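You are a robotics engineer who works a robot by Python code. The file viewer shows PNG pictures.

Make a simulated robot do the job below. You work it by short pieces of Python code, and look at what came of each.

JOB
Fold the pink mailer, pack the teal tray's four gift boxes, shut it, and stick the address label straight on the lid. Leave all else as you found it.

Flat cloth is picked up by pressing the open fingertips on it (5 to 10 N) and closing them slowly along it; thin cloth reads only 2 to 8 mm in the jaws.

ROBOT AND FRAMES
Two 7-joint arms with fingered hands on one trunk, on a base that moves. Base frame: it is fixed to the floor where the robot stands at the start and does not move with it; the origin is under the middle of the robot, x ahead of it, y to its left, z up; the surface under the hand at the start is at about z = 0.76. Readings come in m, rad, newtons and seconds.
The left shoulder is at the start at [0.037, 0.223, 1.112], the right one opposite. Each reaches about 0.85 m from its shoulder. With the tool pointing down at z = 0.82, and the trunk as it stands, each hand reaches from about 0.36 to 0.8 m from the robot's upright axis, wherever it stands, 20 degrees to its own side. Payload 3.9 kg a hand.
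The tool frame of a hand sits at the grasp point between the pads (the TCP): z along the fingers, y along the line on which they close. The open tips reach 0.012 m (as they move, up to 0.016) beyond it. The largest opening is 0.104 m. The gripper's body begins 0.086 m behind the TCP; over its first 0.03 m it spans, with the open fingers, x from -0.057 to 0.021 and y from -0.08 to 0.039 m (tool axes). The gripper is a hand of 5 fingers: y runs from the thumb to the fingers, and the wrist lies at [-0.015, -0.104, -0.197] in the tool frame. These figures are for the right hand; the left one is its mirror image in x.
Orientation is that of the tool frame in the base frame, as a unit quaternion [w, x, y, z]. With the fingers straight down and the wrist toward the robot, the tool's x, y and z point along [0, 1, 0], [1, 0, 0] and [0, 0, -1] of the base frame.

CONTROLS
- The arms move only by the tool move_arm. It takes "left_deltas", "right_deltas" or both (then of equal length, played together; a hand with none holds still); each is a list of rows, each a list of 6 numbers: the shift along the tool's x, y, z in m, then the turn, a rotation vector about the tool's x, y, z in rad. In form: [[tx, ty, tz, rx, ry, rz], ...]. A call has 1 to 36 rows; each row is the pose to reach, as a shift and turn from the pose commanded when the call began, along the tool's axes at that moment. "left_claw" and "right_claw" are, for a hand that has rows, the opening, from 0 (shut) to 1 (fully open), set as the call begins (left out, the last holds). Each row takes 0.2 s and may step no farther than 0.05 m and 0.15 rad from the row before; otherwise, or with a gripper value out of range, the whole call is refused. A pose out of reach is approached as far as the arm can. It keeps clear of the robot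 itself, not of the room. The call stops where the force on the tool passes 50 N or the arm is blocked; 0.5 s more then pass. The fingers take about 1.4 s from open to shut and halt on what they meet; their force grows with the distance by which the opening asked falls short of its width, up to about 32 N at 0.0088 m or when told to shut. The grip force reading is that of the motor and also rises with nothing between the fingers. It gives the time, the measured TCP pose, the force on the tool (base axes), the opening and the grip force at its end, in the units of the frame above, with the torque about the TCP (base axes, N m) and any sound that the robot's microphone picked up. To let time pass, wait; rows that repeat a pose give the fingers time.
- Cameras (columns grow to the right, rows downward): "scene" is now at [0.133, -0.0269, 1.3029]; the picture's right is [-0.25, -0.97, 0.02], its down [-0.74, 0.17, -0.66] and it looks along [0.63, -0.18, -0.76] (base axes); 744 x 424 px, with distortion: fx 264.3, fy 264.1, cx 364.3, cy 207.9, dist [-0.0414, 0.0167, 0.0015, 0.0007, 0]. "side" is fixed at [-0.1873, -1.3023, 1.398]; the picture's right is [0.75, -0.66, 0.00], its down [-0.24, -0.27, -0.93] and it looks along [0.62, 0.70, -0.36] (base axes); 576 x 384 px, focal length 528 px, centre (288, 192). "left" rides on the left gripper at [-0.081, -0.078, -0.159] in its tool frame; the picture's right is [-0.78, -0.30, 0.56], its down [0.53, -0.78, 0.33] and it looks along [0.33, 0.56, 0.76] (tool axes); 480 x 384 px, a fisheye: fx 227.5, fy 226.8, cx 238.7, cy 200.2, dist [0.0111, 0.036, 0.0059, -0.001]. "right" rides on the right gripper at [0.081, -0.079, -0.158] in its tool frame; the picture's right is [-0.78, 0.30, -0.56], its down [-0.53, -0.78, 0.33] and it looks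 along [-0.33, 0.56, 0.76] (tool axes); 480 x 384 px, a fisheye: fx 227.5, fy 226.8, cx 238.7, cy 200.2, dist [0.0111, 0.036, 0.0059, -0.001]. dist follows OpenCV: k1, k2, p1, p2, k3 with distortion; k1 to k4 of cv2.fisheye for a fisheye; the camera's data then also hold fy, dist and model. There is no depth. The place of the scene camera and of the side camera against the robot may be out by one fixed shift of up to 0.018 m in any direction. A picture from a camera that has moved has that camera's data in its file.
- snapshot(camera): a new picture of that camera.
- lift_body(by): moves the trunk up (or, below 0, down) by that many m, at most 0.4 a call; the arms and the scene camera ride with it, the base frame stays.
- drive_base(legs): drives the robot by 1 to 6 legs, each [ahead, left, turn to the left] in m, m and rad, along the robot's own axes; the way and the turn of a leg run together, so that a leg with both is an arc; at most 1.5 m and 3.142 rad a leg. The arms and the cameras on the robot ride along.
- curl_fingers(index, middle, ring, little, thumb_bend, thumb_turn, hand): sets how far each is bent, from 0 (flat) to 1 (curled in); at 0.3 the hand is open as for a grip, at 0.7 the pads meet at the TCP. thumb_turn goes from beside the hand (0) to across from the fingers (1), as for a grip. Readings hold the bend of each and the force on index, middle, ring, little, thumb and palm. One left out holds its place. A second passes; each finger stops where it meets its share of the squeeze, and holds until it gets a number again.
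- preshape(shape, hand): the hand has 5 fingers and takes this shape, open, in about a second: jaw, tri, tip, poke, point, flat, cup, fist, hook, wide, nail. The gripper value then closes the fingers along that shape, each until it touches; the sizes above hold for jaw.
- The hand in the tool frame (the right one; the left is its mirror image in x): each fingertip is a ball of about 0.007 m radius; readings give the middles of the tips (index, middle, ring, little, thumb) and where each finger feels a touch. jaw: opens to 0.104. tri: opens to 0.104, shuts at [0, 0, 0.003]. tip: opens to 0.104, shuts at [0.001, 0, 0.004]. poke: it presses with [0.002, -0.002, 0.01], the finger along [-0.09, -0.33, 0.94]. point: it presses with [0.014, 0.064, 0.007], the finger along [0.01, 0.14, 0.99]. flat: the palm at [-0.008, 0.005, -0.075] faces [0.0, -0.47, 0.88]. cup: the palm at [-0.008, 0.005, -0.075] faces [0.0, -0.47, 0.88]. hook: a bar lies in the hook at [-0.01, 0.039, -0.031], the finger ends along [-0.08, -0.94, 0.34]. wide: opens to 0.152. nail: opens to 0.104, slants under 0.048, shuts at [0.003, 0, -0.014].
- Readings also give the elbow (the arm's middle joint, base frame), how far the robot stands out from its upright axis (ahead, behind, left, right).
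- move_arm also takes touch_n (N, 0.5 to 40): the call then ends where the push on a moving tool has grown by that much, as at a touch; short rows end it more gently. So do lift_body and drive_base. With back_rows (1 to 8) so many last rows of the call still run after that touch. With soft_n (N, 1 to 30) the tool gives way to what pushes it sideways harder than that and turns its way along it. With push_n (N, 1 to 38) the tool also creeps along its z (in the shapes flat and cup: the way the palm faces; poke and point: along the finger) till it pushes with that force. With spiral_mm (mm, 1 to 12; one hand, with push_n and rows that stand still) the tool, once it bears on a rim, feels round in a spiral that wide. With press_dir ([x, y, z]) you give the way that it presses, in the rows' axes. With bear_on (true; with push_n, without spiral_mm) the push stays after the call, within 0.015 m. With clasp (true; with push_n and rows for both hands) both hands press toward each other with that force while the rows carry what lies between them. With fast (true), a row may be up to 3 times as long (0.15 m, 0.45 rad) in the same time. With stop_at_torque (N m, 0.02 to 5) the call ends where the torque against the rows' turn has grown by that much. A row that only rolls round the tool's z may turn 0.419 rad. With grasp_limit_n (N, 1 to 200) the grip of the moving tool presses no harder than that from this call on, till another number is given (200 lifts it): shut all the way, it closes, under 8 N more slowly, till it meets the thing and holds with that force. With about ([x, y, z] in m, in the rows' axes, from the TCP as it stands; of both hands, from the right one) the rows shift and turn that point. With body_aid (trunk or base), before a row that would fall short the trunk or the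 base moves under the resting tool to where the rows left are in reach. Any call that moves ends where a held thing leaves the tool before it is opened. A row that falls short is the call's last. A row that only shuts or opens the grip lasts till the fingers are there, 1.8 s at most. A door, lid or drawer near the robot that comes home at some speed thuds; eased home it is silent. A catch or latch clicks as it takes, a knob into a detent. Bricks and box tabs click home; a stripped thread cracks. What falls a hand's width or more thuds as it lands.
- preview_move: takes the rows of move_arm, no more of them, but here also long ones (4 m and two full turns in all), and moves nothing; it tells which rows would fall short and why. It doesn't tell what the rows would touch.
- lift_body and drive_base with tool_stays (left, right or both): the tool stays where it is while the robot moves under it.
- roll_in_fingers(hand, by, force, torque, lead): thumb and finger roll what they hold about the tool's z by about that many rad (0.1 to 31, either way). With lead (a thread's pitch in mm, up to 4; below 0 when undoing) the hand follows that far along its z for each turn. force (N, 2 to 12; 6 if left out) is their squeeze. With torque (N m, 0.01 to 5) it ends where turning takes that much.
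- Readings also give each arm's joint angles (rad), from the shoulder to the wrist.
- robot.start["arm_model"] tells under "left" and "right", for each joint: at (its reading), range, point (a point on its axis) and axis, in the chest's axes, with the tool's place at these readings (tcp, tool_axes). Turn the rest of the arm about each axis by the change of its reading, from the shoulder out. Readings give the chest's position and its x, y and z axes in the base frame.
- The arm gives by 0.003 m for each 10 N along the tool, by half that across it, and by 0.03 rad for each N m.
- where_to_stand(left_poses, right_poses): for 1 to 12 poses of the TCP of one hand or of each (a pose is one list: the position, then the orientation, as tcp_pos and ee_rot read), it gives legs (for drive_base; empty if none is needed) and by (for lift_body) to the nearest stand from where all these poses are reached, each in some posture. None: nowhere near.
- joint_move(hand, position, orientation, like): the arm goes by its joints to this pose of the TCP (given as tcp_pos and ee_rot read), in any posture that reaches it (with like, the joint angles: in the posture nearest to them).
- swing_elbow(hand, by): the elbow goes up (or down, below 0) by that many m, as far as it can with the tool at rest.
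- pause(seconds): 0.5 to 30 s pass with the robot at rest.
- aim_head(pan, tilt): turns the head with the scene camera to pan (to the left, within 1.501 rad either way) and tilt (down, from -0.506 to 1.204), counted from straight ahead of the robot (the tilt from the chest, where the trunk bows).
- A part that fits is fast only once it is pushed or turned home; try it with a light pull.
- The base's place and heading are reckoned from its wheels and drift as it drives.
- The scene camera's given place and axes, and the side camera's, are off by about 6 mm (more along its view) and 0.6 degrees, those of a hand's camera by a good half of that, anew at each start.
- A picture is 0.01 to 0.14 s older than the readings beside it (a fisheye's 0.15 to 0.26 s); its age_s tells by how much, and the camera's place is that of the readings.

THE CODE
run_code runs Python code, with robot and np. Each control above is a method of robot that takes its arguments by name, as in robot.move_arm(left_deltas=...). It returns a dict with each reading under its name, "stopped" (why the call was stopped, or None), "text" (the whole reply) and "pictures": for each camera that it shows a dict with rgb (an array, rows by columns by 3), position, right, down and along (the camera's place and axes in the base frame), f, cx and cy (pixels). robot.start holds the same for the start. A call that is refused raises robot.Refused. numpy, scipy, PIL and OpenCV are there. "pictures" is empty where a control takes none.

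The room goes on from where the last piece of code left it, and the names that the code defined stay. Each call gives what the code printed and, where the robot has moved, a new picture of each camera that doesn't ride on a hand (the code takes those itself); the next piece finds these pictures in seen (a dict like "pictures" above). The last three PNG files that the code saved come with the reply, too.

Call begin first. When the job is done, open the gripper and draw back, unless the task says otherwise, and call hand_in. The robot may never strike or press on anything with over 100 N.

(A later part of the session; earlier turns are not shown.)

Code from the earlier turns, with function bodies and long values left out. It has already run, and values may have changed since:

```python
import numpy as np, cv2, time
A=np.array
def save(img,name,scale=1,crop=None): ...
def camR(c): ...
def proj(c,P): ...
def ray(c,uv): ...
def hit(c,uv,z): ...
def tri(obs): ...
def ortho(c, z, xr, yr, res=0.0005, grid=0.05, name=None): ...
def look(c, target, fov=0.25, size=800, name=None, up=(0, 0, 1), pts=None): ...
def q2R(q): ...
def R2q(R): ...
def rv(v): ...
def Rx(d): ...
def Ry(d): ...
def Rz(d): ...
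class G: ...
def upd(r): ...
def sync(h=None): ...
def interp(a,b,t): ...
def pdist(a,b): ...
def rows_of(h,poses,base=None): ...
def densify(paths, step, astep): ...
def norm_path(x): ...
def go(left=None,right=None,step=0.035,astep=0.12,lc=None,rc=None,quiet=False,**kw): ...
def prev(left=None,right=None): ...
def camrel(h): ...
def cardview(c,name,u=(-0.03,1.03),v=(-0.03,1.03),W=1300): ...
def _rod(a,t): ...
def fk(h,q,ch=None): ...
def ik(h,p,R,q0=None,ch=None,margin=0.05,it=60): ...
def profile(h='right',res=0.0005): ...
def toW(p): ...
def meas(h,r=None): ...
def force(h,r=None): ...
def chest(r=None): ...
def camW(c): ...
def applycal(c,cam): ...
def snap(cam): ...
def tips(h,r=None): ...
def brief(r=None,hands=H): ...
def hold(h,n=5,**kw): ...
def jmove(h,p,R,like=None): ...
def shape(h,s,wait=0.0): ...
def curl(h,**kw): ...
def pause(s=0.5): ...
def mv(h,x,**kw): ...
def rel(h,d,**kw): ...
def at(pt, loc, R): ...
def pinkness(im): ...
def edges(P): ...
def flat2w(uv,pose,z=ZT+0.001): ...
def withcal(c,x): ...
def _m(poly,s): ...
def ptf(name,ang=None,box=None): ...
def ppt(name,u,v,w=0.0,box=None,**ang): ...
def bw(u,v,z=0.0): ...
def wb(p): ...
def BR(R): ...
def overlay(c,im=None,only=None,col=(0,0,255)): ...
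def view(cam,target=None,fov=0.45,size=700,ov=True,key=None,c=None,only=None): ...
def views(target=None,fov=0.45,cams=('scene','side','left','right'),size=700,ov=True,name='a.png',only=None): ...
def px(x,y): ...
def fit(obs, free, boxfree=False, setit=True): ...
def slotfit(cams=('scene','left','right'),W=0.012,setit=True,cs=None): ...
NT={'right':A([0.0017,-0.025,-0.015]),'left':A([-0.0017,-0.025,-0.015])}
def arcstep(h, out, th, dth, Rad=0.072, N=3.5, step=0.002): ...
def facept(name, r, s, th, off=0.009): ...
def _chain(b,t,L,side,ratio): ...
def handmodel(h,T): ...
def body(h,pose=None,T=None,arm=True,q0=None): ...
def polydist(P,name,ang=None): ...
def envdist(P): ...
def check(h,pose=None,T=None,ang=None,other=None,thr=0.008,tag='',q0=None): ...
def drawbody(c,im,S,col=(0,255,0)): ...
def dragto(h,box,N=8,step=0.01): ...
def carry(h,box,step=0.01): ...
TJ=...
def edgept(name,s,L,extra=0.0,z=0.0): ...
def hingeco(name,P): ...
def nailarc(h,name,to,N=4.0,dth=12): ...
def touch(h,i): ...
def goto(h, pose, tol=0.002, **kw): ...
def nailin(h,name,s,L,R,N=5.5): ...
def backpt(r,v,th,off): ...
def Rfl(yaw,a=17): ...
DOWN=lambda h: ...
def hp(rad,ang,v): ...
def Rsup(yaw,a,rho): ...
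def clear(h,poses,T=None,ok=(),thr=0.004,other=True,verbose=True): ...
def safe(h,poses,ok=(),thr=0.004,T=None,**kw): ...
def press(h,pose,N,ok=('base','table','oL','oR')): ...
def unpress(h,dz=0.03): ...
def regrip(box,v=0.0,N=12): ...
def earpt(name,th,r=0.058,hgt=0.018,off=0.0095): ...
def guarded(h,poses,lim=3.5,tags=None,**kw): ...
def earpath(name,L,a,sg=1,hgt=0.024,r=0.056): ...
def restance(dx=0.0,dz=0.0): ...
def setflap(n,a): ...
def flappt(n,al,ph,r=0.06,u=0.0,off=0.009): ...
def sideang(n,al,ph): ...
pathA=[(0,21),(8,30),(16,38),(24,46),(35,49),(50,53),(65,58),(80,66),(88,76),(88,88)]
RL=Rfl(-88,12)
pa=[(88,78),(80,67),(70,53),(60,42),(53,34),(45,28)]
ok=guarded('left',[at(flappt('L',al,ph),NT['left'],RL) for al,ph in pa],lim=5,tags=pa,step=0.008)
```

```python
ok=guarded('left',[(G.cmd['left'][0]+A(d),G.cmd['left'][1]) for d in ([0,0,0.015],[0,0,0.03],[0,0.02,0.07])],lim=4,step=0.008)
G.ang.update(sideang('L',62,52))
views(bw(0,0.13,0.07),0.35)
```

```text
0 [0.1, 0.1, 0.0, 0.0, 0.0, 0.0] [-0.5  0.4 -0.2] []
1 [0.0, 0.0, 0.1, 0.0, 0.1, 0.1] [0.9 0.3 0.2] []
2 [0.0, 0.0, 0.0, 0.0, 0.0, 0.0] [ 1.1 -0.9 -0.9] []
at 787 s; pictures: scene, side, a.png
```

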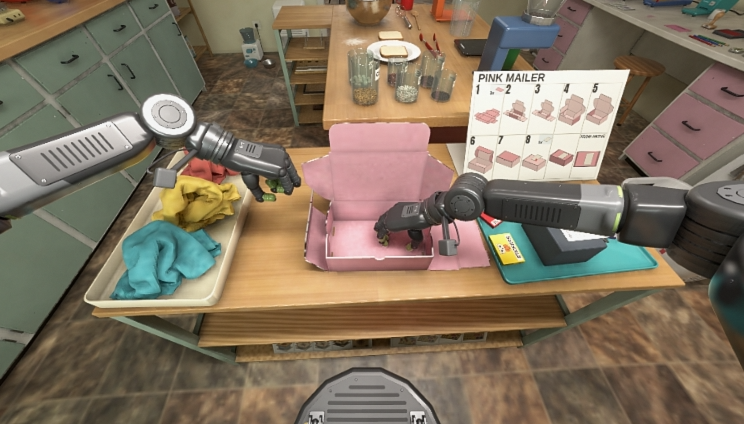

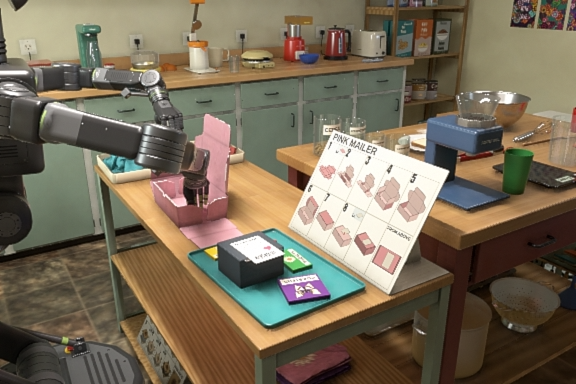

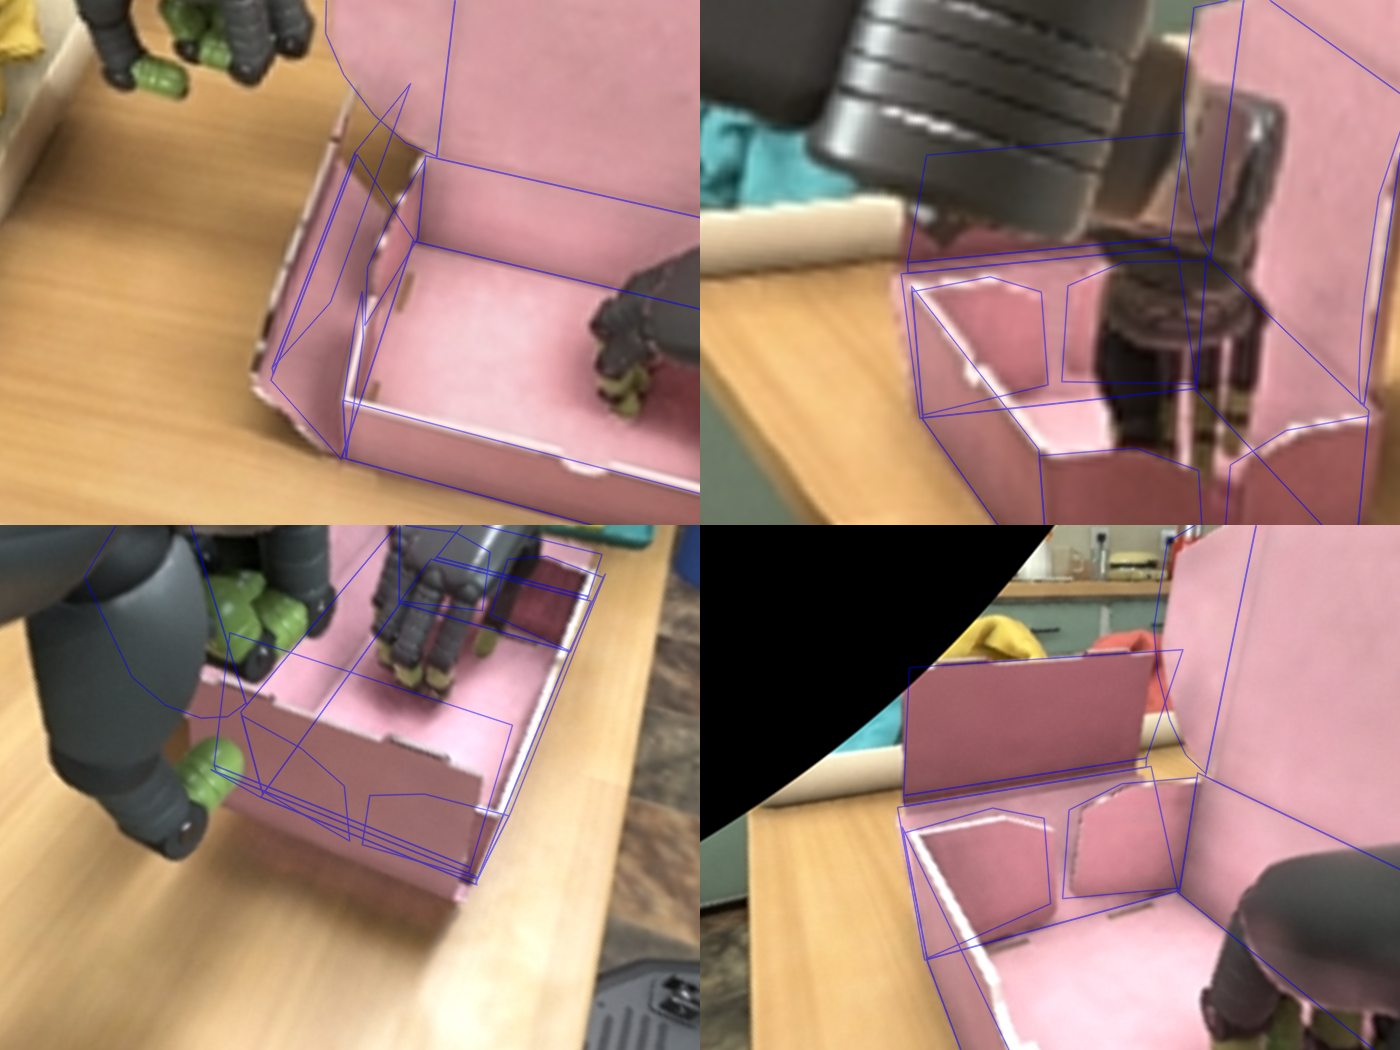

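```python
fit([('oL',-0.0725,0.1865,253,390),('oL',-0.0725,0.1865,465,900),('iL',-0.066,0.2625,482,775),('iL',0.066,0.2625,1154,654),('oL',0.0725,0.1865,1138,770)],['oL','iL'])
setflap('L',G.ang['sL']+G.ang['iL']); print(G.ang['oL'],2*G.ang['iL'])
rel('left',(0,0.02,0.02),quiet=True)
shape('left','jaw',0.6); hold('left',3,left_claw=1.0)
print(G.r['left_bend'],G.r['left_fingertips'])
for b in (0.5,0.6,0.7):
    curl('left',index=b,middle=b,ring=b,little=b); pause(0.5); print(b,G.r['left_bend'],G.r['left_fingertips'])
curl('left',index=0.3,middle=0.3,ring=0.3,little=0.3); pause(0.6)
curl('left',thumb_bend=0.7); pause(0.6); print(G.r['left_bend'],G.r['left_fingertips'])
views(meas('left')[0]+A([0,0,0.03]),0.3,ov=False)
```

```text
fit {'oL': np.float64(51.5), 'iL': np.float64(24.8)} [ 0.5004 -0.0193  0.0035] res [-3.9 -8.6  0.   3.2  8.4  0.3 -2.4 -4.7  1.2  1.9]
51.484804234660125 50.791248074863915
[0.33, 0.3, 0.3, 0.33, 0.34, 0.98] [[-0.0064, 0.0534, 0.004], [0.0104, 0.0588, 0.0037], [0.0284, 0.0593, 0.0008], [0.0432, 0.0536, -0.0171], [-0.0002, -0.0588, 0.0009]]
0.5 [0.34, 0.5, 0.47, 0.46, 0.34, 0.97] [[-0.0065, 0.052, 0.0051], [0.0109, 0.0334, 0.0043], [0.0279, 0.0374, 0.0022], [0.0437, 0.0406, -0.0112], [-0.0002, -0.0588, 0.0009]]
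0.6 [0.49, 0.6, 0.6, 0.52, 0.34, 0.98] [[-0.0058, 0.031, 0.0067], [0.0116, 0.0195, 0.0032], [0.0267, 0.0214, 0.0004], [0.0441, 0.0321, -0.0097], [-0.0002, -0.0588, 0.0009]]
0.7 [0.63, 0.7, 0.7, 0.7, 0.35, 0.98] [[-0.006, 0.0142, 0.0049], [0.0104, 0.007, 0.0048], [0.0284, 0.0089, -0.0001], [0.043, 0.0098, -0.0121], [-0.0005, -0.0596, 0.0019]]
[0.31, 0.34, 0.3, 0.32, 0.34, 0.98] [[-0.006, 0.0573, 0.0032], [0.0117, 0.054, 0.0061], [0.0273, 0.0595, 0.0009], [0.0434, 0.0565, -0.017], [-0.0038, -0.0228, 0.0073]]
at 800 s; pictures: scene, side, a.png
```

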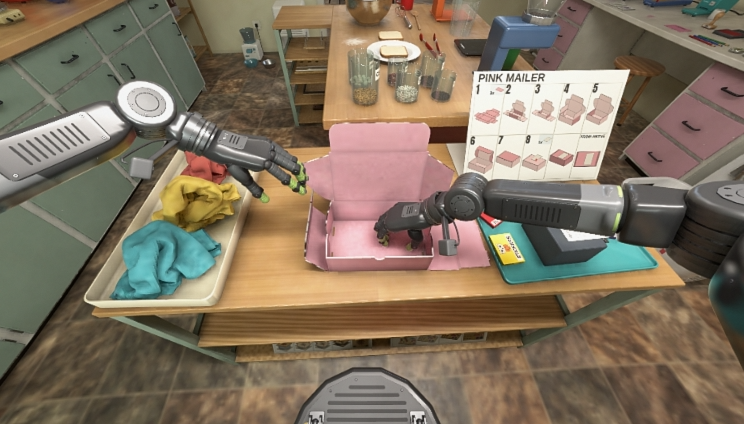

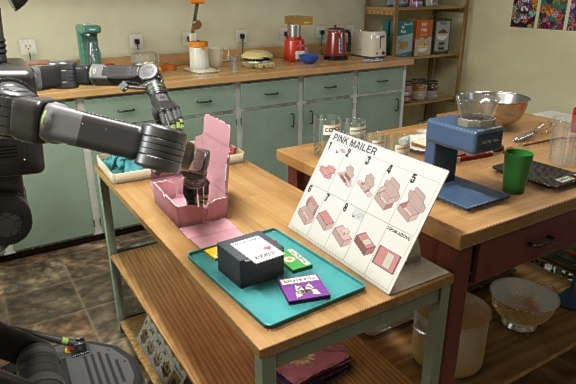

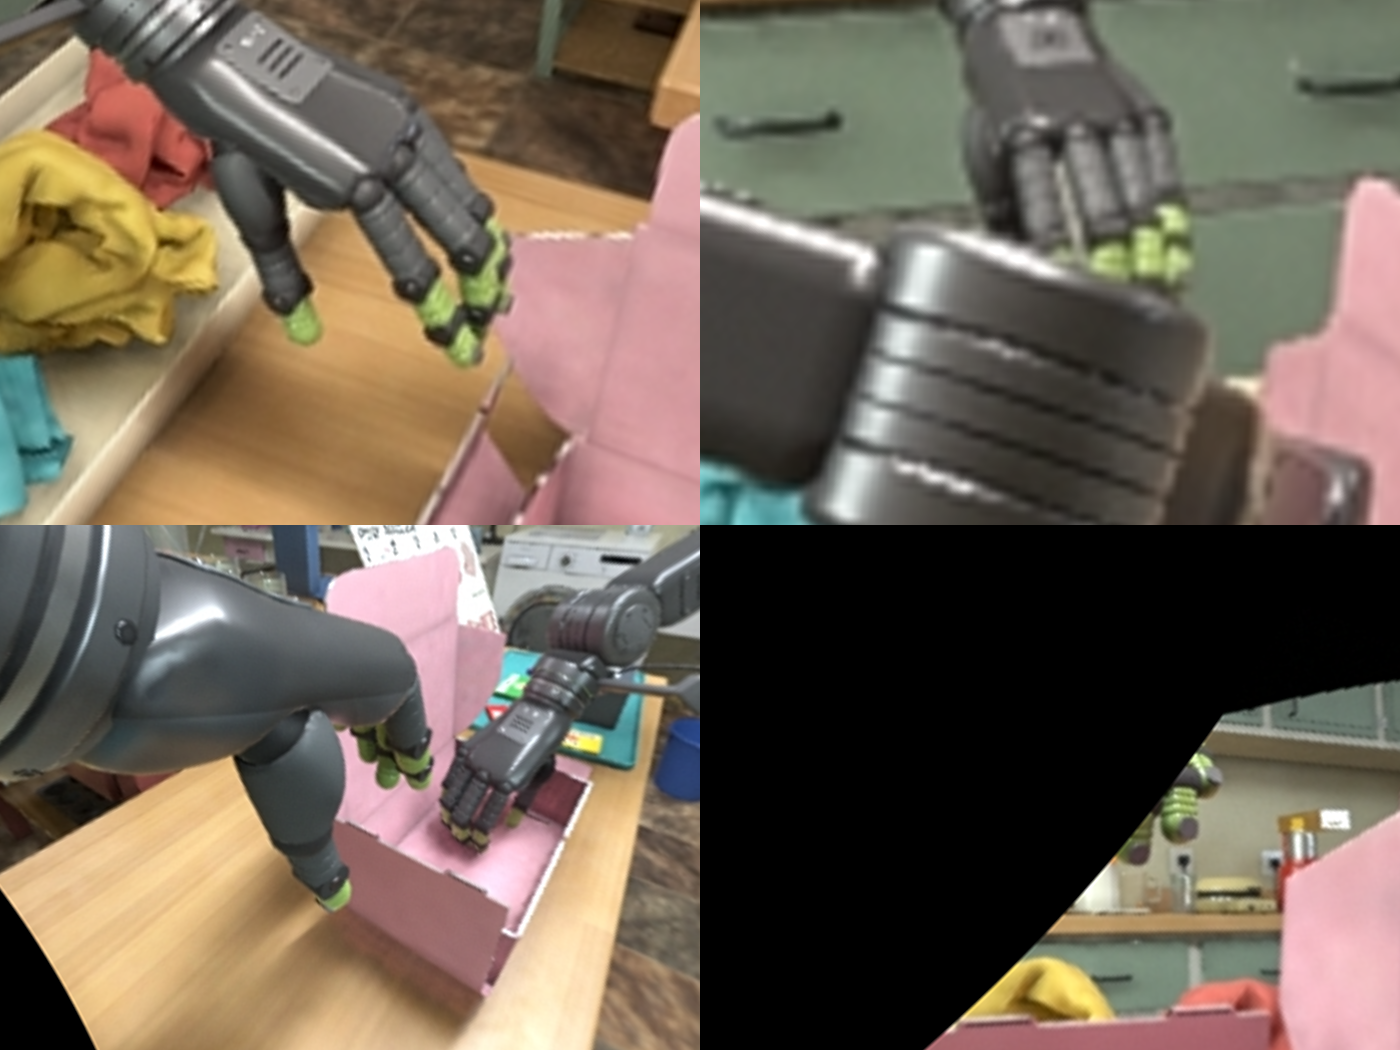

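```python
pause(1.0); print(G.r['left_bend'],G.r['left_fingertips'])
for c_ in (0.55,0.5,0.45,0.35,0.25,0.15,0.05,0.55):
    t0=G.r['clock']; hold('left',2,left_claw=c_); print(c_,round(G.r['clock']-t0,1),G.r['left_gripper_width'],G.r['left_bend'],G.r['left_fingertips'])
pause(1.0); print(G.r['left_bend'],G.r['left_fingertips'])
```

```text
[0.31, 0.3, 0.3, 0.32, 0.34, 0.98] [[-0.006, 0.0573, 0.0032], [0.0111, 0.0588, 0.0034], [0.0273, 0.0595, 0.0009], [0.0434, 0.0565, -0.017], [-0.0038, -0.0228, 0.0073]]
0.55 1.0 0.0572 [0.47, 0.48, 0.48, 0.49, 0.49, 0.99] [[-0.0053, 0.0366, 0.0042], [0.0111, 0.0359, 0.004], [0.0275, 0.0357, 0.0002], [0.0416, 0.0347, -0.0095], [-0.0018, -0.0366, 0.0027]]
0.5 0.8 0.0524 [0.5, 0.5, 0.5, 0.5, 0.5, 1.0] [[-0.0057, 0.0324, 0.0039], [0.0113, 0.0329, 0.0045], [0.0285, 0.033, 0.0009], [0.0416, 0.0362, -0.0126], [-0.0002, -0.0343, 0.0026]]
0.45 0.9 0.0471 [0.52, 0.52, 0.52, 0.52, 0.51, 1.0] [[-0.0061, 0.0313, 0.0034], [0.011, 0.0306, 0.0039], [0.0285, 0.0319, 0.0002], [0.0429, 0.0327, -0.0114], [-0.0007, -0.0321, 0.003]]
0.35 1.2 0.0364 [0.56, 0.56, 0.56, 0.56, 0.55, 1.0] [[-0.0054, 0.0252, 0.0044], [0.0108, 0.0257, 0.0041], [0.027, 0.0267, -0.0006], [0.0428, 0.0279, -0.012], [-0.0001, -0.0265, 0.0027]]
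0.25 1.2 0.0264 [0.6, 0.6, 0.6, 0.6, 0.59, 1.0] [[-0.0062, 0.0207, 0.0032], [0.0113, 0.0201, 0.0036], [0.0279, 0.0209, -0.0004], [0.0432, 0.0232, -0.0118], [-0.0009, -0.0211, 0.0026]]
0.15 1.0 0.0157 [0.64, 0.64, 0.64, 0.64, 0.64, 1.0] [[-0.0059, 0.0152, 0.0037], [0.0114, 0.0149, 0.0044], [0.0279, 0.0157, 0.0], [0.0436, 0.0171, -0.0121], [0.0003, -0.014, 0.0026]]
0.05 1.4 0.0063 [0.68, 0.68, 0.68, 0.68, 0.67, 1.0] [[-0.0061, 0.0096, 0.0041], [0.0114, 0.0095, 0.0039], [0.0279, 0.0095, 0.0002], [0.0427, 0.0127, -0.0117], [0.0003, -0.0103, 0.0019]]
0.55 1.3 0.0566 [0.48, 0.48, 0.48, 0.48, 0.48, 1.0] [[-0.0065, 0.036, 0.0045], [0.0113, 0.0353, 0.0041], [0.0279, 0.036, 0.0002], [0.0432, 0.0387, -0.0125], [0.0007, -0.0356, 0.0025]]
[0.48, 0.48, 0.48, 0.48, 0.48, 1.0] [[-0.0065, 0.036, 0.0045], [0.0113, 0.0353, 0.0041], [0.0279, 0.036, 0.0002], [0.043, 0.0376, -0.0121], [0.0007, -0.0356, 0.0025]]
at 811 s; pictures: scene, side
```

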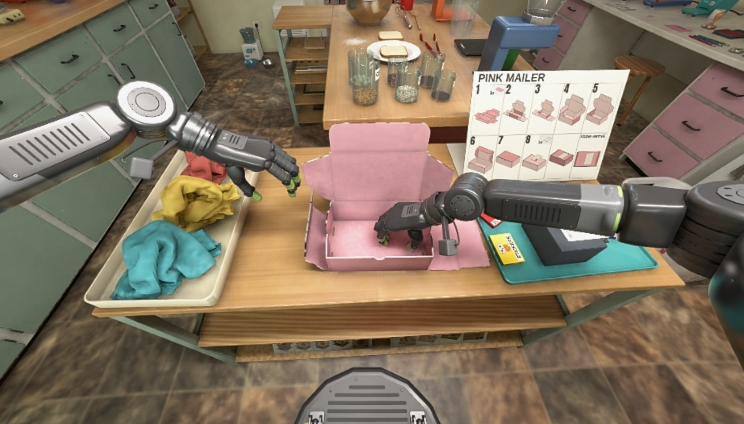

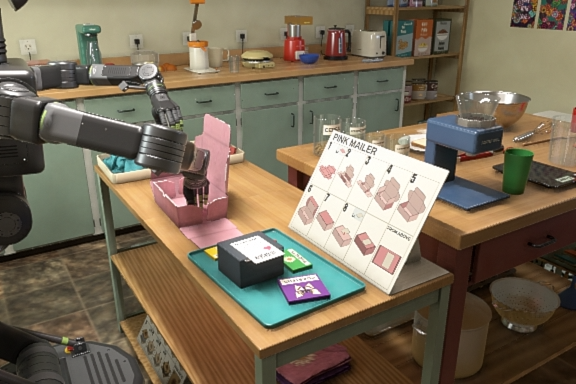

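```python
def tipsJ(h,c):
    T=A(TJ[h](0.104*c)).copy(); return T
def rollpose(n,al,ph,r,zt=None,tilt=None,c=None,u=-0.008,vt=0.1222):
    h='left' if n=='L' else 'right'; s=1 if n=='L' else -1
    F=wb(flappt(n,al,ph,r,u,off=0.0085))
    if zt is not None:
        dv=vt-s*F[1]; dz=F[2]-zt; tilt=np.degrees(np.arctan2(dz,dv)); c=(np.hypot(dv,dz)-0.0142)/0.104
    R=Rfl(-90*s,tilt); loc=A([0,0.007+0.052*c,0.004])
    return at(bw(*F),loc,R),float(c),float(tilt)
seq1=[(45,47,0.055),(52,51,0.055),(62,57,0.055),(72,63,0.055),(81,70,0.055),(87,78,0.055)]
seq2=[(90,90,0.052,0.056),(90,102,0.052,0.052),(90,114,0.053,0.046),(90,126,0.054,0.040),(90,138,0.055,0.034),(90,148,0.055,0.029),(90,157,0.055,0.025),(90,165,0.055,0.023),(90,172,0.055,0.022),(90,180,0.055,0.022)]
ob=body('right'); q=None
for al,ph,r in seq1:
    P,c_,t_=rollpose('L',al,ph,r,tilt=25,c=0.52); q=check('left',P,T=tipsJ('left',c_),ang=sideang('L',al,ph),other=ob,tag=str((al,ph)),q0=q)
for al,ph,r,zt in seq2:
    P,c_,t_=rollpose('L',al,ph,r,zt); a=sideang('L',al,ph); a.update(eFL=90,eBL=90); q=check('left',P,T=tipsJ('left',c_),ang=a,other=ob,tag=str((al,ph,round(c_,2),round(t_))),q0=q,thr=0.004)
```

```text
(45, 47) left ik 0mm 0.00 [ 0.9  1.  -1.   1.5  2.2 -1.1 -1.4]  iL[middle2 -7,middle3 -7,ring3 -2,ring2 -1] other[middle2-middle1 166]
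(52, 51) left ik 0mm 0.00 [ 0.8  0.9 -0.8  1.6  2.1 -1.2 -1.3]  iL[middle2 -3,middle3 -3,index3 -0,ring3 1] other[middle2-middle1 152]
(62, 57) left ik 0mm 0.00 [ 0.8  0.8 -0.8  1.6  2.  -1.2 -1.2]  iL[index3 -0,middle3 -0,ring3 3,middle2 3] other[middle3-middle1 129]
(72, 63) left ik 0mm 0.00 [ 0.8  0.7 -0.7  1.6  1.9 -1.2 -1.1]  iL[index3 -0,middle3 -0,ring3 3,middle2 8] other[middle2-index1 103]
(81, 70) left ik 0mm 0.00 [ 0.7  0.7 -0.7  1.6  1.9 -1.2 -1.1]  iL[index3 -0,middle3 -0,ring3 4] other[middle2-index1 79]
(87, 78) left ik 0mm 0.00 [ 0.7  0.6 -0.7  1.6  1.8 -1.1 -1.1]  eFL[thumb3 5] oL[thumb3 2] sL[thumb3 2] iL[index3 -0,middle3 -0,ring3 4,thumb3 6] other[middle2-middle1 62]
(90, 90, 0.52, 26) left ik 0mm 0.00 [ 0.7  0.6 -0.7  1.6  1.8 -1.1 -1.2]  eFL[thumb3 2] oL[thumb3 -0] iL[index3 -0,middle3 -0,ring3 4] other[middle3-middle1 53]
(90, 102, 0.51, 21) left ik 0mm 0.00 [ 0.7  0.6 -0.8  1.6  1.7 -1.1 -1.1]  eFL[thumb3 2] oL[thumb3 -0] iL[index3 -0,middle3 -0,ring3 4] other[middle2-middle1 46]
(90, 114, 0.49, 16) left ik 0mm 0.00 [ 0.8  0.6 -0.8  1.6  1.7 -1.1 -1. ]  eFL[thumb3 2] oL[thumb3 -0] iL[index3 -0,middle3 -0,ring3 4] other[middle2-middle1 41]
(90, 126, 0.45, 13) left ik 0mm 0.00 [ 0.8  0.6 -0.9  1.6  1.6 -1.1 -1. ]  eFL[thumb3 2] oL[thumb3 -0] iL[index3 -0,middle3 -0,ring3 3] other[middle2-middle1 39]
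(90, 138, 0.4, 9) left ik 0mm 0.00 [ 0.9  0.6 -1.   1.6  1.6 -1.1 -0.9]  eFL[thumb3 2] oL[thumb3 -0] iL[index3 -0,middle3 -0,ring3 3] other[ring2-middle1 39]
(90, 148, 0.34, 8) left ik 0mm 0.00 [ 0.9  0.6 -1.   1.6  1.6 -1.1 -0.9]  eFL[thumb3 2] oL[thumb3 -0] iL[index3 -0,middle3 -0,ring3 2] other[middle2-middle1 42]
(90, 157, 0.27, 7) left ik 0mm 0.00 [ 0.9  0.6 -1.   1.6  1.6 -1.1 -0.9]  eFL[thumb3 2] oL[thumb3 -0] iL[middle3 -0,index3 -0,ring3 2] other[middle1-middle1 46]
(90, 165, 0.21, 6) left ik 0mm 0.00 [ 0.9  0.6 -1.   1.6  1.6 -1.1 -0.9]  eFL[thumb3 2] oL[thumb3 -0] iL[middle3 -0,index3 -0,ring3 2,little3 4] other[middle1-middle1 48]
(90, 172, 0.15, 4) left ik 0mm 0.00 [ 0.9  0.6 -1.1  1.6  1.6 -1.1 -0.9]  eFL[thumb3 2] oL[thumb3 -0] iL[index3 -0,middle3 -0,ring3 1,little3 2] other[middle1-middle1 51]
(90, 180, 0.08, 0) left ik 0mm 0.00 [ 1.   0.6 -1.1  1.6  1.5 -1.1 -0.8]  eFL[thumb3 2,index3 3] eBL[middle3 3,ring3 4,little3 4] oL[thumb3 -1] iL[middle3 -0,index3 -0,ring3 1,little3 1] other[middle1-middle1 54]
at 811 s; pictures: none, as the robot has not moved
```

```python
hold('left',2,left_claw=0.52)
P,_,_=rollpose('L',52,51,0.055,tilt=28,c=0.52)
Pa=(P[0]+A([0,0.025,0.04]),P[1]); Pb=(P[0]+A([0,0.02,0.0]),P[1])
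safe('left',[Pa,Pb])
ps=[rollpose('L',al,ph,r,tilt=25,c=0.52)[0] for al,ph,r in seq1[1:]]+[rollpose('L',*s_)[0] for s_ in seq2[:2]]
ok=guarded('left',ps,lim=8,tags=seq1[1:]+seq2[:2],step=0.006)
G.ang.update(sideang('L',90,102)); G.ang.update(eFL=90,eBL=90)
views(bw(0,0.09,0.05),0.28)
```

```text
(52, 51, 0.055) [0.0, 0.0, 0.0, 0.0, 0.0, 0.0] [ 0.5 -0.3  0.4] []
(62, 57, 0.055) [0.0, 0.2, 0.1, 0.1, 0.0, 0.0] [ 0.5  0.  -0.5] []
(72, 63, 0.055) [0.5, 0.0, 0.0, 0.0, 0.1, 0.0] [0.5 0.9 0.8] [[-0.0101, 0.036, 0.0124]]
(81, 70, 0.055) [0.1, 0.8, 0.0, 0.0, 0.1, 0.0] [0.  0.3 0.5] [[0.01, 0.0335, 0.0127]]
(87, 78, 0.055) [0.0, 1.4, 0.0, 0.1, 0.0, 0.0] [-0.8  1.5  2. ] [[0.0111, 0.0329, 0.012]]
(90, 90, 0.052, 0.056) [0.1, 1.7, 0.1, 0.1, 0.0, 0.1] [0.6 1.1 1.1] [[0.0114, 0.0337, 0.0124]]
(90, 102, 0.052, 0.052) [0.0, 1.9, 0.1, 0.1, 0.1, 0.0] [-0.4 -0.9  2.1] [[0.0111, 0.0344, 0.0116]]
at 821 s; pictures: scene, side, a.png
```

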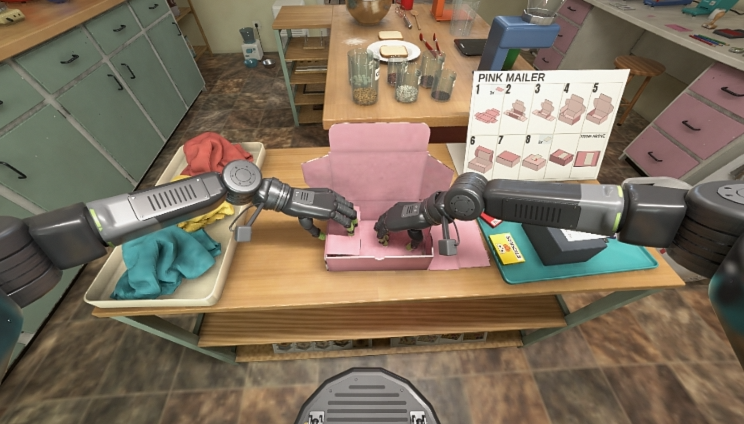

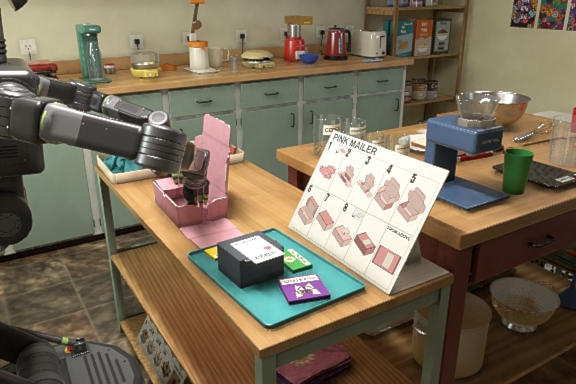

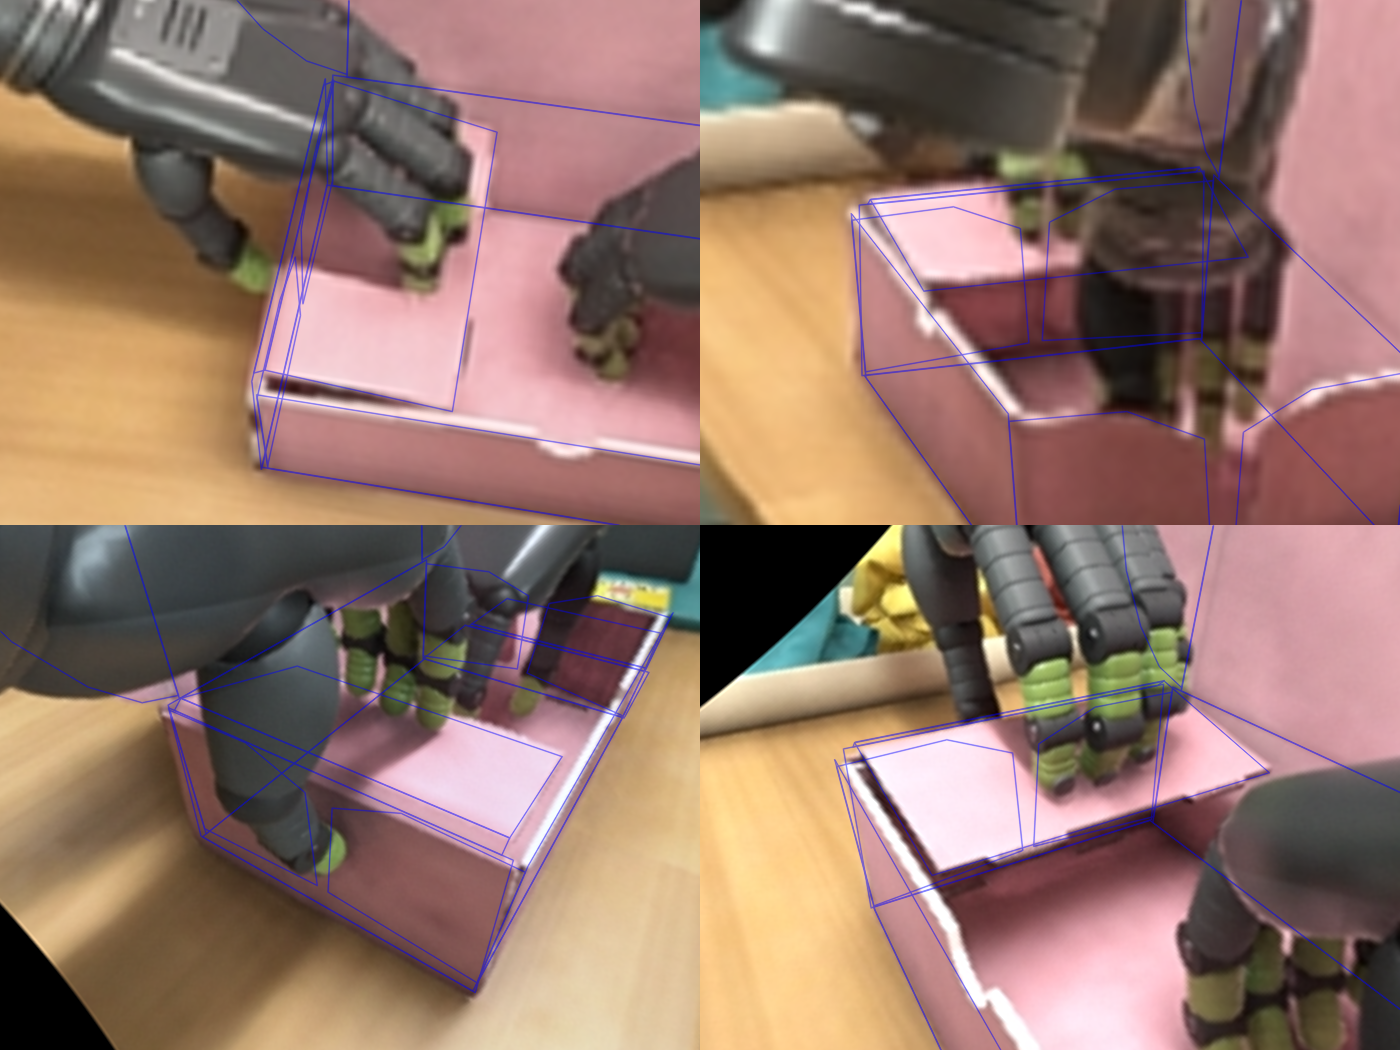

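```python
def rollrun(n,seq,lim=9,**k2):
    h='left' if n=='L' else 'right'
    for s_ in seq:
        P,c_,t_=rollpose(n,*s_,**k2)
        d,a=pdist(G.cmd[h],P); k=max(2,int(np.ceil(max(d/0.005,a/0.05))))
        r=upd(robot.move_arm(**{h+'_deltas':rows_of(h,[interp(G.cmd[h],P,(j+1)/k) for j in range(k)]),h+'_claw':max(0.0,c_)}))
        if r['stopped']: sync(h); brief(); return False
        G.cmd[h]=P; ff=r[h+'_finger forces']; T=wb(tips(h))
        print(s_[:2],'c %.2f w %.4f'%(c_,r[h+'_gripper_width']),ff,np.round(force(h),1),'mid',T[1][1:],'th',T[4][1:],[ (k_,r[k_]) for k_ in r if 'sound' in k_ or 'heard' in k_])
        G.ang.update(sideang(n,s_[0],s_[1]))
        if max(ff)>lim: print('LIMIT'); return False
    return True
ok=rollrun('L',seq2[2:6])
views(bw(0,0.09,0.04),0.25)
```

```text
(90, 114) c 0.49 w 0.0510 [0.2, 1.6, 0.1, 0.1, 0.2, 0.0] [-0.2 -0.6  2.5] mid [0.0594 0.0651] th [0.1239 0.0463] []
(90, 126) c 0.45 w 0.0433 [1.2, 0.6, 0.5, 0.1, 3.5, 0.1] [0.2 0.8 3.5] mid [0.0647 0.0553] th [0.1222 0.0427] []
(90, 138) c 0.40 w 0.0389 [1.5, 0.6, 0.0, 0.1, 4.1, 0.0] [-0.5  3.   3.8] mid [0.0687 0.0453] th [0.1209 0.0397] []
(90, 148) c 0.34 w 0.0340 [2.0, 0.0, 0.1, 0.0, 5.4, 0.1] [-0.2  4.5  4.3] mid [0.0765 0.0384] th [0.1213 0.0331] []
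at 825 s; pictures: scene, side, a.png
```

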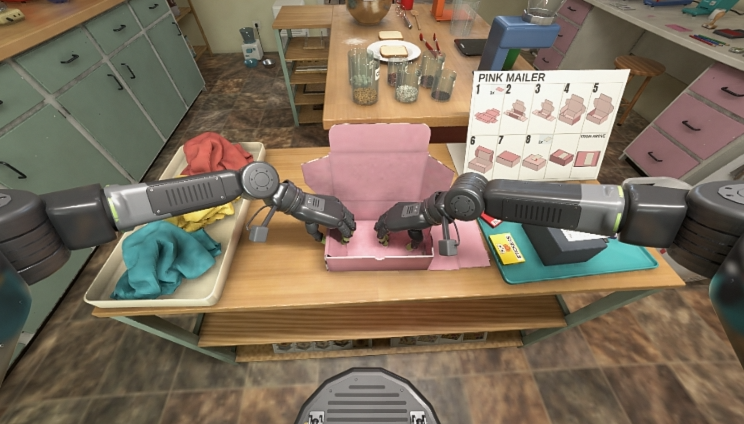

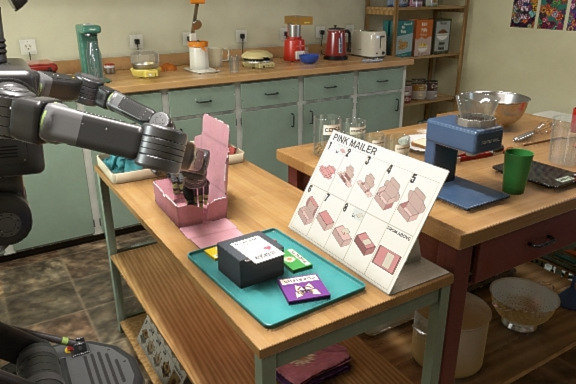

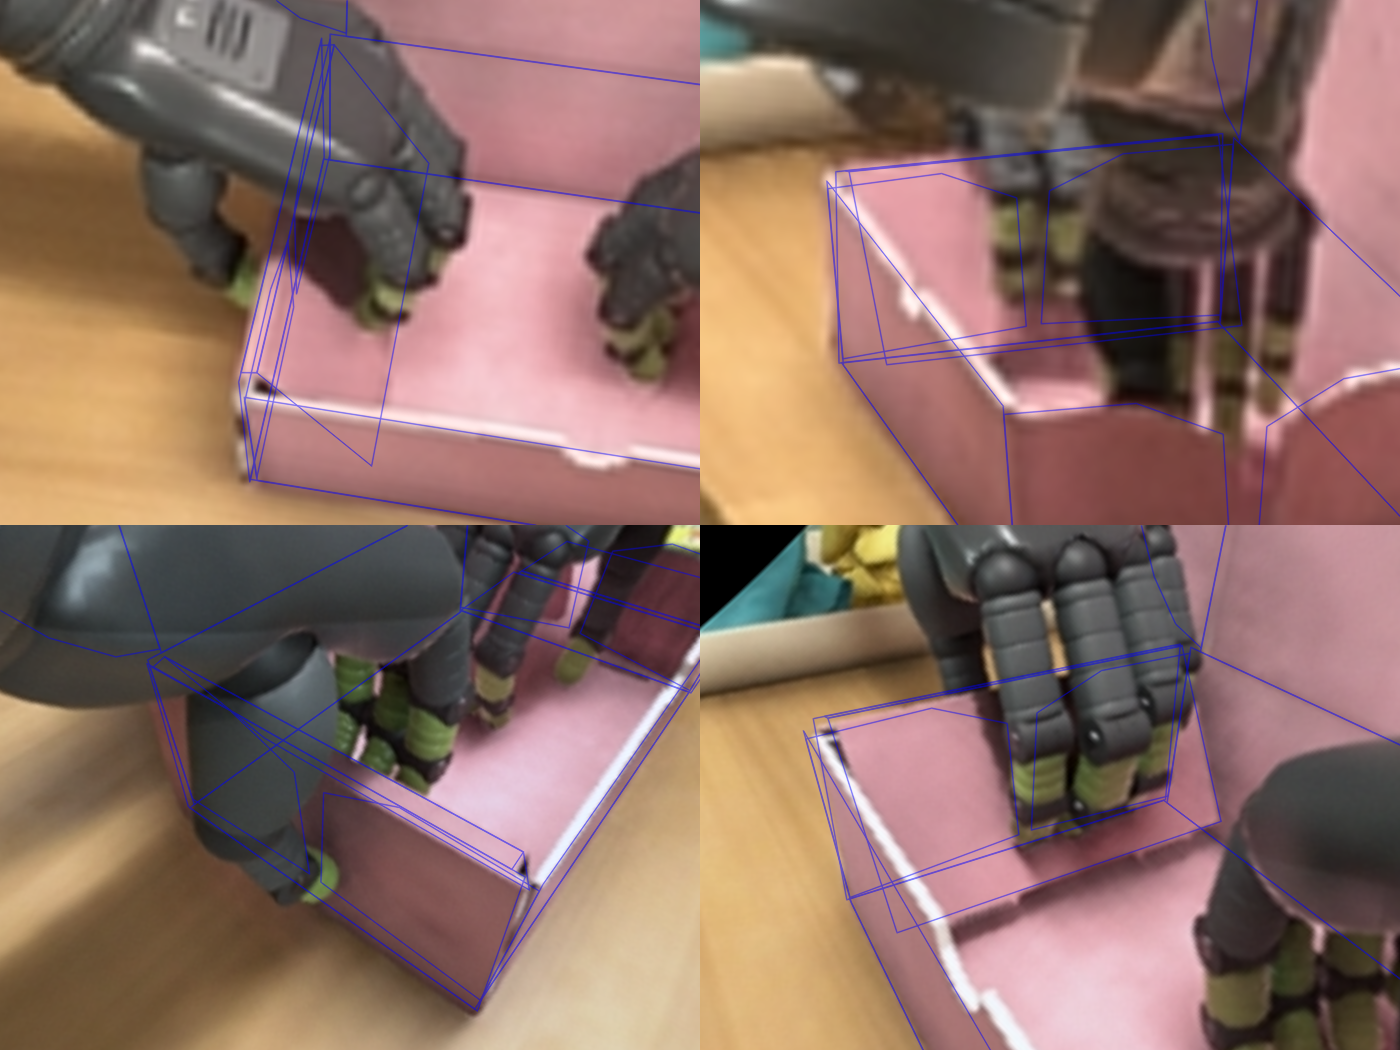

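```python
_upd0=upd
G.sounds=[]
def upd(r):
    G.r=r
    for ln in r['text'].split('\n'):
        if any(w in ln.lower() for w in ('click','sound','heard','thud','crack','microphone')): print('  **',ln); G.sounds.append((r['clock'],ln))
    return r
ok=rollrun('L',seq2[6:],lim=16)
brief()
views(bw(0,0.09,0.04),0.25)
```

```text
(90, 157) c 0.27 w 0.0282 [1.9, 0.1, 0.0, 0.1, 5.2, 0.0] [-0.9  3.5  4.5] mid [0.0819 0.0331] th [0.1213 0.0289] []
(90, 165) c 0.21 w 0.0234 [1.8, 0.0, 0.0, 0.1, 5.3, 0.1] [-1.4  3.7  2.9] mid [0.0903 0.0284] th [0.1222 0.0253] []
(90, 172) c 0.15 w 0.0185 [1.7, 0.0, 0.1, 0.0, 4.8, 0.1] [0.  2.8 3.3] mid [0.0937 0.0255] th [0.121  0.0243] []
(90, 180) c 0.08 w 0.0148 [2.7, 0.4, 0.0, 0.0, 3.5, 0.0] [0.4 1.2 1.9] mid [0.099  0.0249] th [0.1218 0.0259] []
t=829.1 stopped=None
 left p=[0.4905 0.0927 0.7882] F=[0.4 1.2 1.9] w=0.0148 ff=[2.7, 0.4, 0.0, 0.0, 3.5, 0.0]
 right p=[ 0.4939 -0.0687  0.7745] F=[-0.1  0.6 21.5] w=0.0476 ff=[6.9, 3.5, 0.0, 0.0, 10.7, 0.0]
  left_touch: [[-0.0059, 0.007, 0.0035], [0.0104, 0.0066, 0.0033], -, -, [0.0, -0.0036, 0.0019]] | right_still pressing with: 22 | right_touch: [[0.0101, 0.0302, 0.0123], [-0.008, 0.0294, 0.0118], -, -, [0.0052, -0.0333, 0.0109]]
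at 829 s; pictures: scene, side, a.png
```

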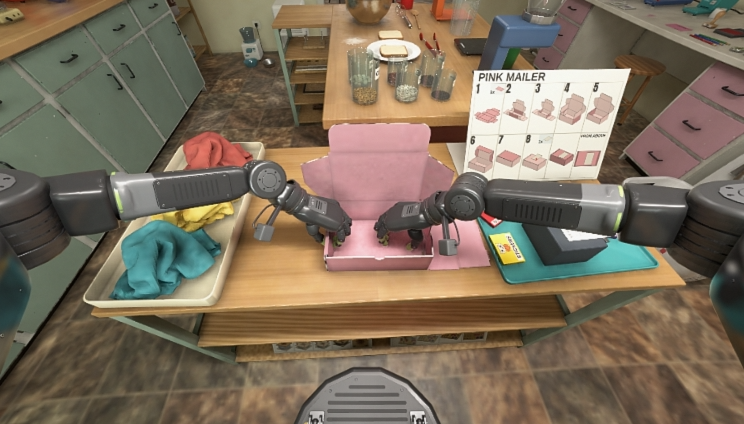

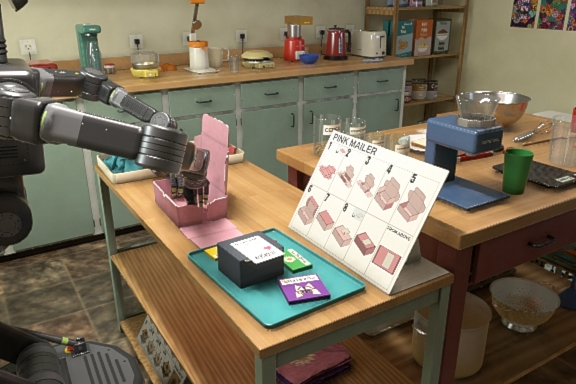

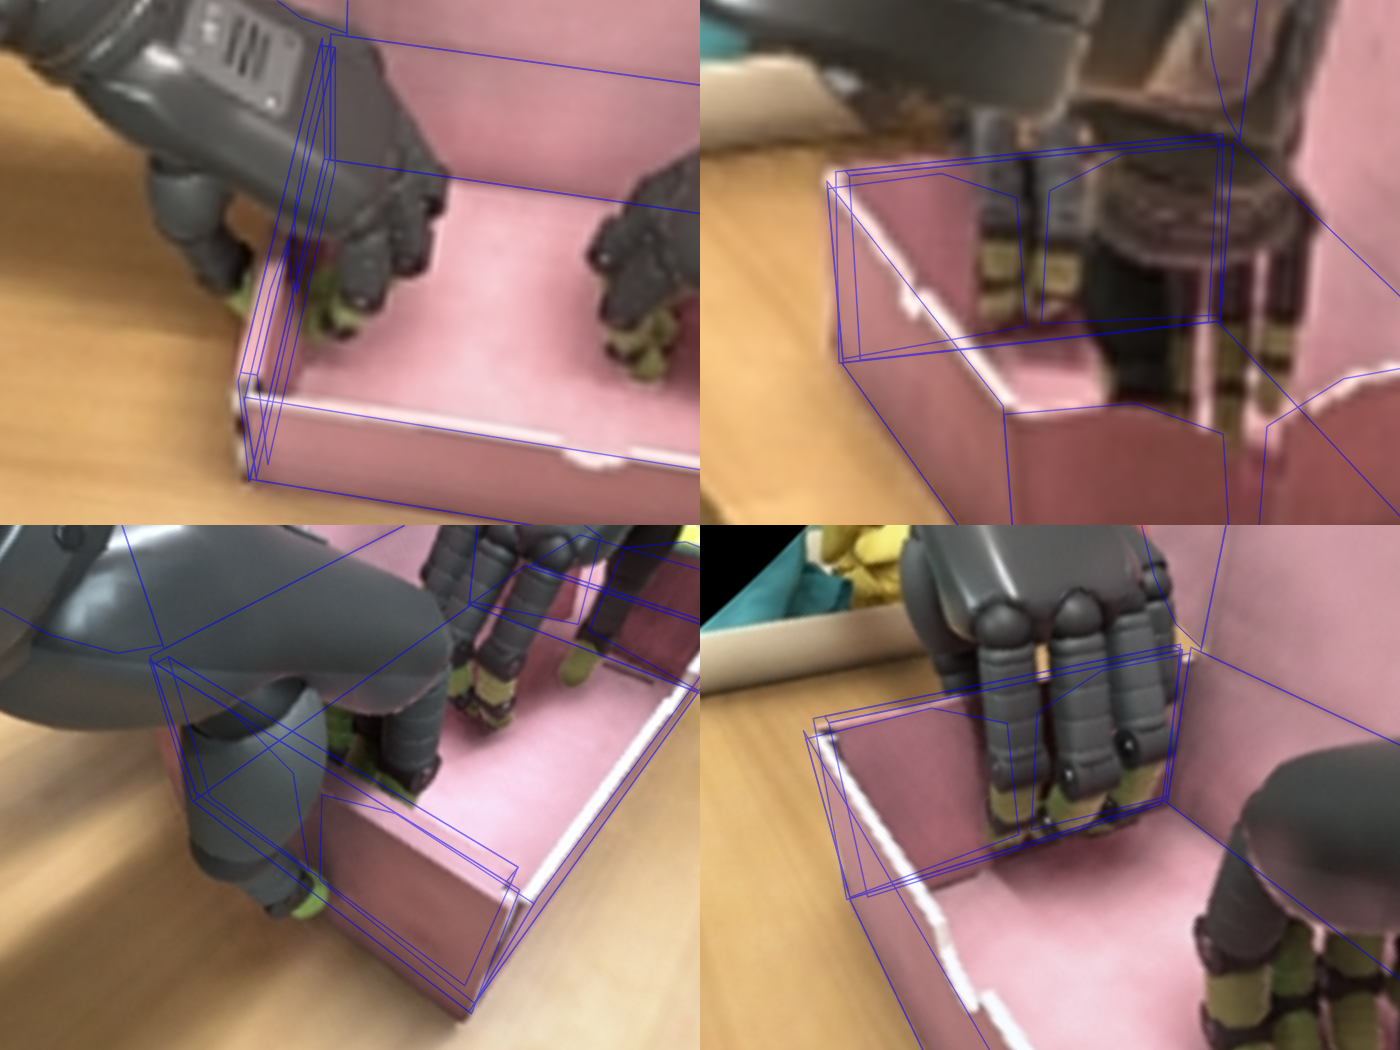

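```python
r=hold('left',6,left_claw=0.0,grasp_limit_n=14); brief(); print(wb(tips('left')))
print(r['text'][-900:])
views(bw(0,0.09,0.04),0.25)
```

```text
t=830.5 stopped=None
 left p=[0.4904 0.093  0.7881] F=[0.9 1.7 2.5] w=0.0110 ff=[5.7, 2.5, 0.0, 0.3, 10.0, 0.0]
 right p=[ 0.4939 -0.0687  0.7745] F=[-0.4 -0.6 21.5] w=0.0476 ff=[7.3, 3.6, 0.0, 0.0, 10.5, 0.0]
  left_mean force: [0.51, 1.06, 1.85] | left_touch: [[-0.0062, 0.005, 0.0033], [0.0106, 0.0048, 0.0025], -, [0.0421, 0.0056, -0.0122], [-0.0004, -0.0042, 0.0023]] | right_mean force: [-0.41, -0.21, 21.22] | right_still pressing with: 22 | right_touch: [[0.0097, 0.0307, 0.011], [-0.0075, 0.0298, 0.0121], -, -, [0.0054, -0.0331, 0.0113]]
[[-0.0162  0.1025  0.0251]
 [ 0.0009  0.1014  0.0255]
 [ 0.018   0.0896  0.0272]
 [ 0.0333  0.1018  0.0401]
 [-0.0092  0.1211  0.0258]]
1, 0.08, 0.02]
right_gripper_width: 0.0476
right_gripper_force: 0.7
right_shape: jaw
right_bend: [0.54, 0.52, 0.5, 0.5, 0.5, 1.0]
right_finger forces: [7.3, 3.6, 0.0, 0.0, 10.5, 0.0]
right_fingertips: [[0.0062, 0.0286, 0.0034], [-0.0108, 0.0311, 0.0035], [-0.0277, 0.0329, 0.0007], [-0.0422, 0.0343, -0.0117], [0.0006, -0.0301, 0.0018]]
right_touch: [[0.0097, 0.0307, 0.011], [-0.0075, 0.0298, 0.0121], -, -, [0.0054, -0.0331, 0.0113]]
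right_joint angles: [1.396, 0.686, -1.822, 1.696, 1.55, -0.567, -0.351]
right_elbow: [0.3232, -0.326, 1.0821]
left joints allow a turn about the tool's z of: [2.443, -0.349]
trunk travel left (down, up): [-0.266, 0.126]
robot x, y, heading: [0.1317, 0.1387, -0.209]
stands out: [0.52, 0.386, 0.49, 0.489]
chest position: [0.1186, 0.1436, 1.152]
chest axes: [[0.976, -0.21, -0.0576], [0.2103, 0.9776, -0.0004], [0.0564, -0.0117, 0.9983]]
head pan, tilt: [0.0, 0.85]
at 831 s; pictures: scene, side, a.png
```

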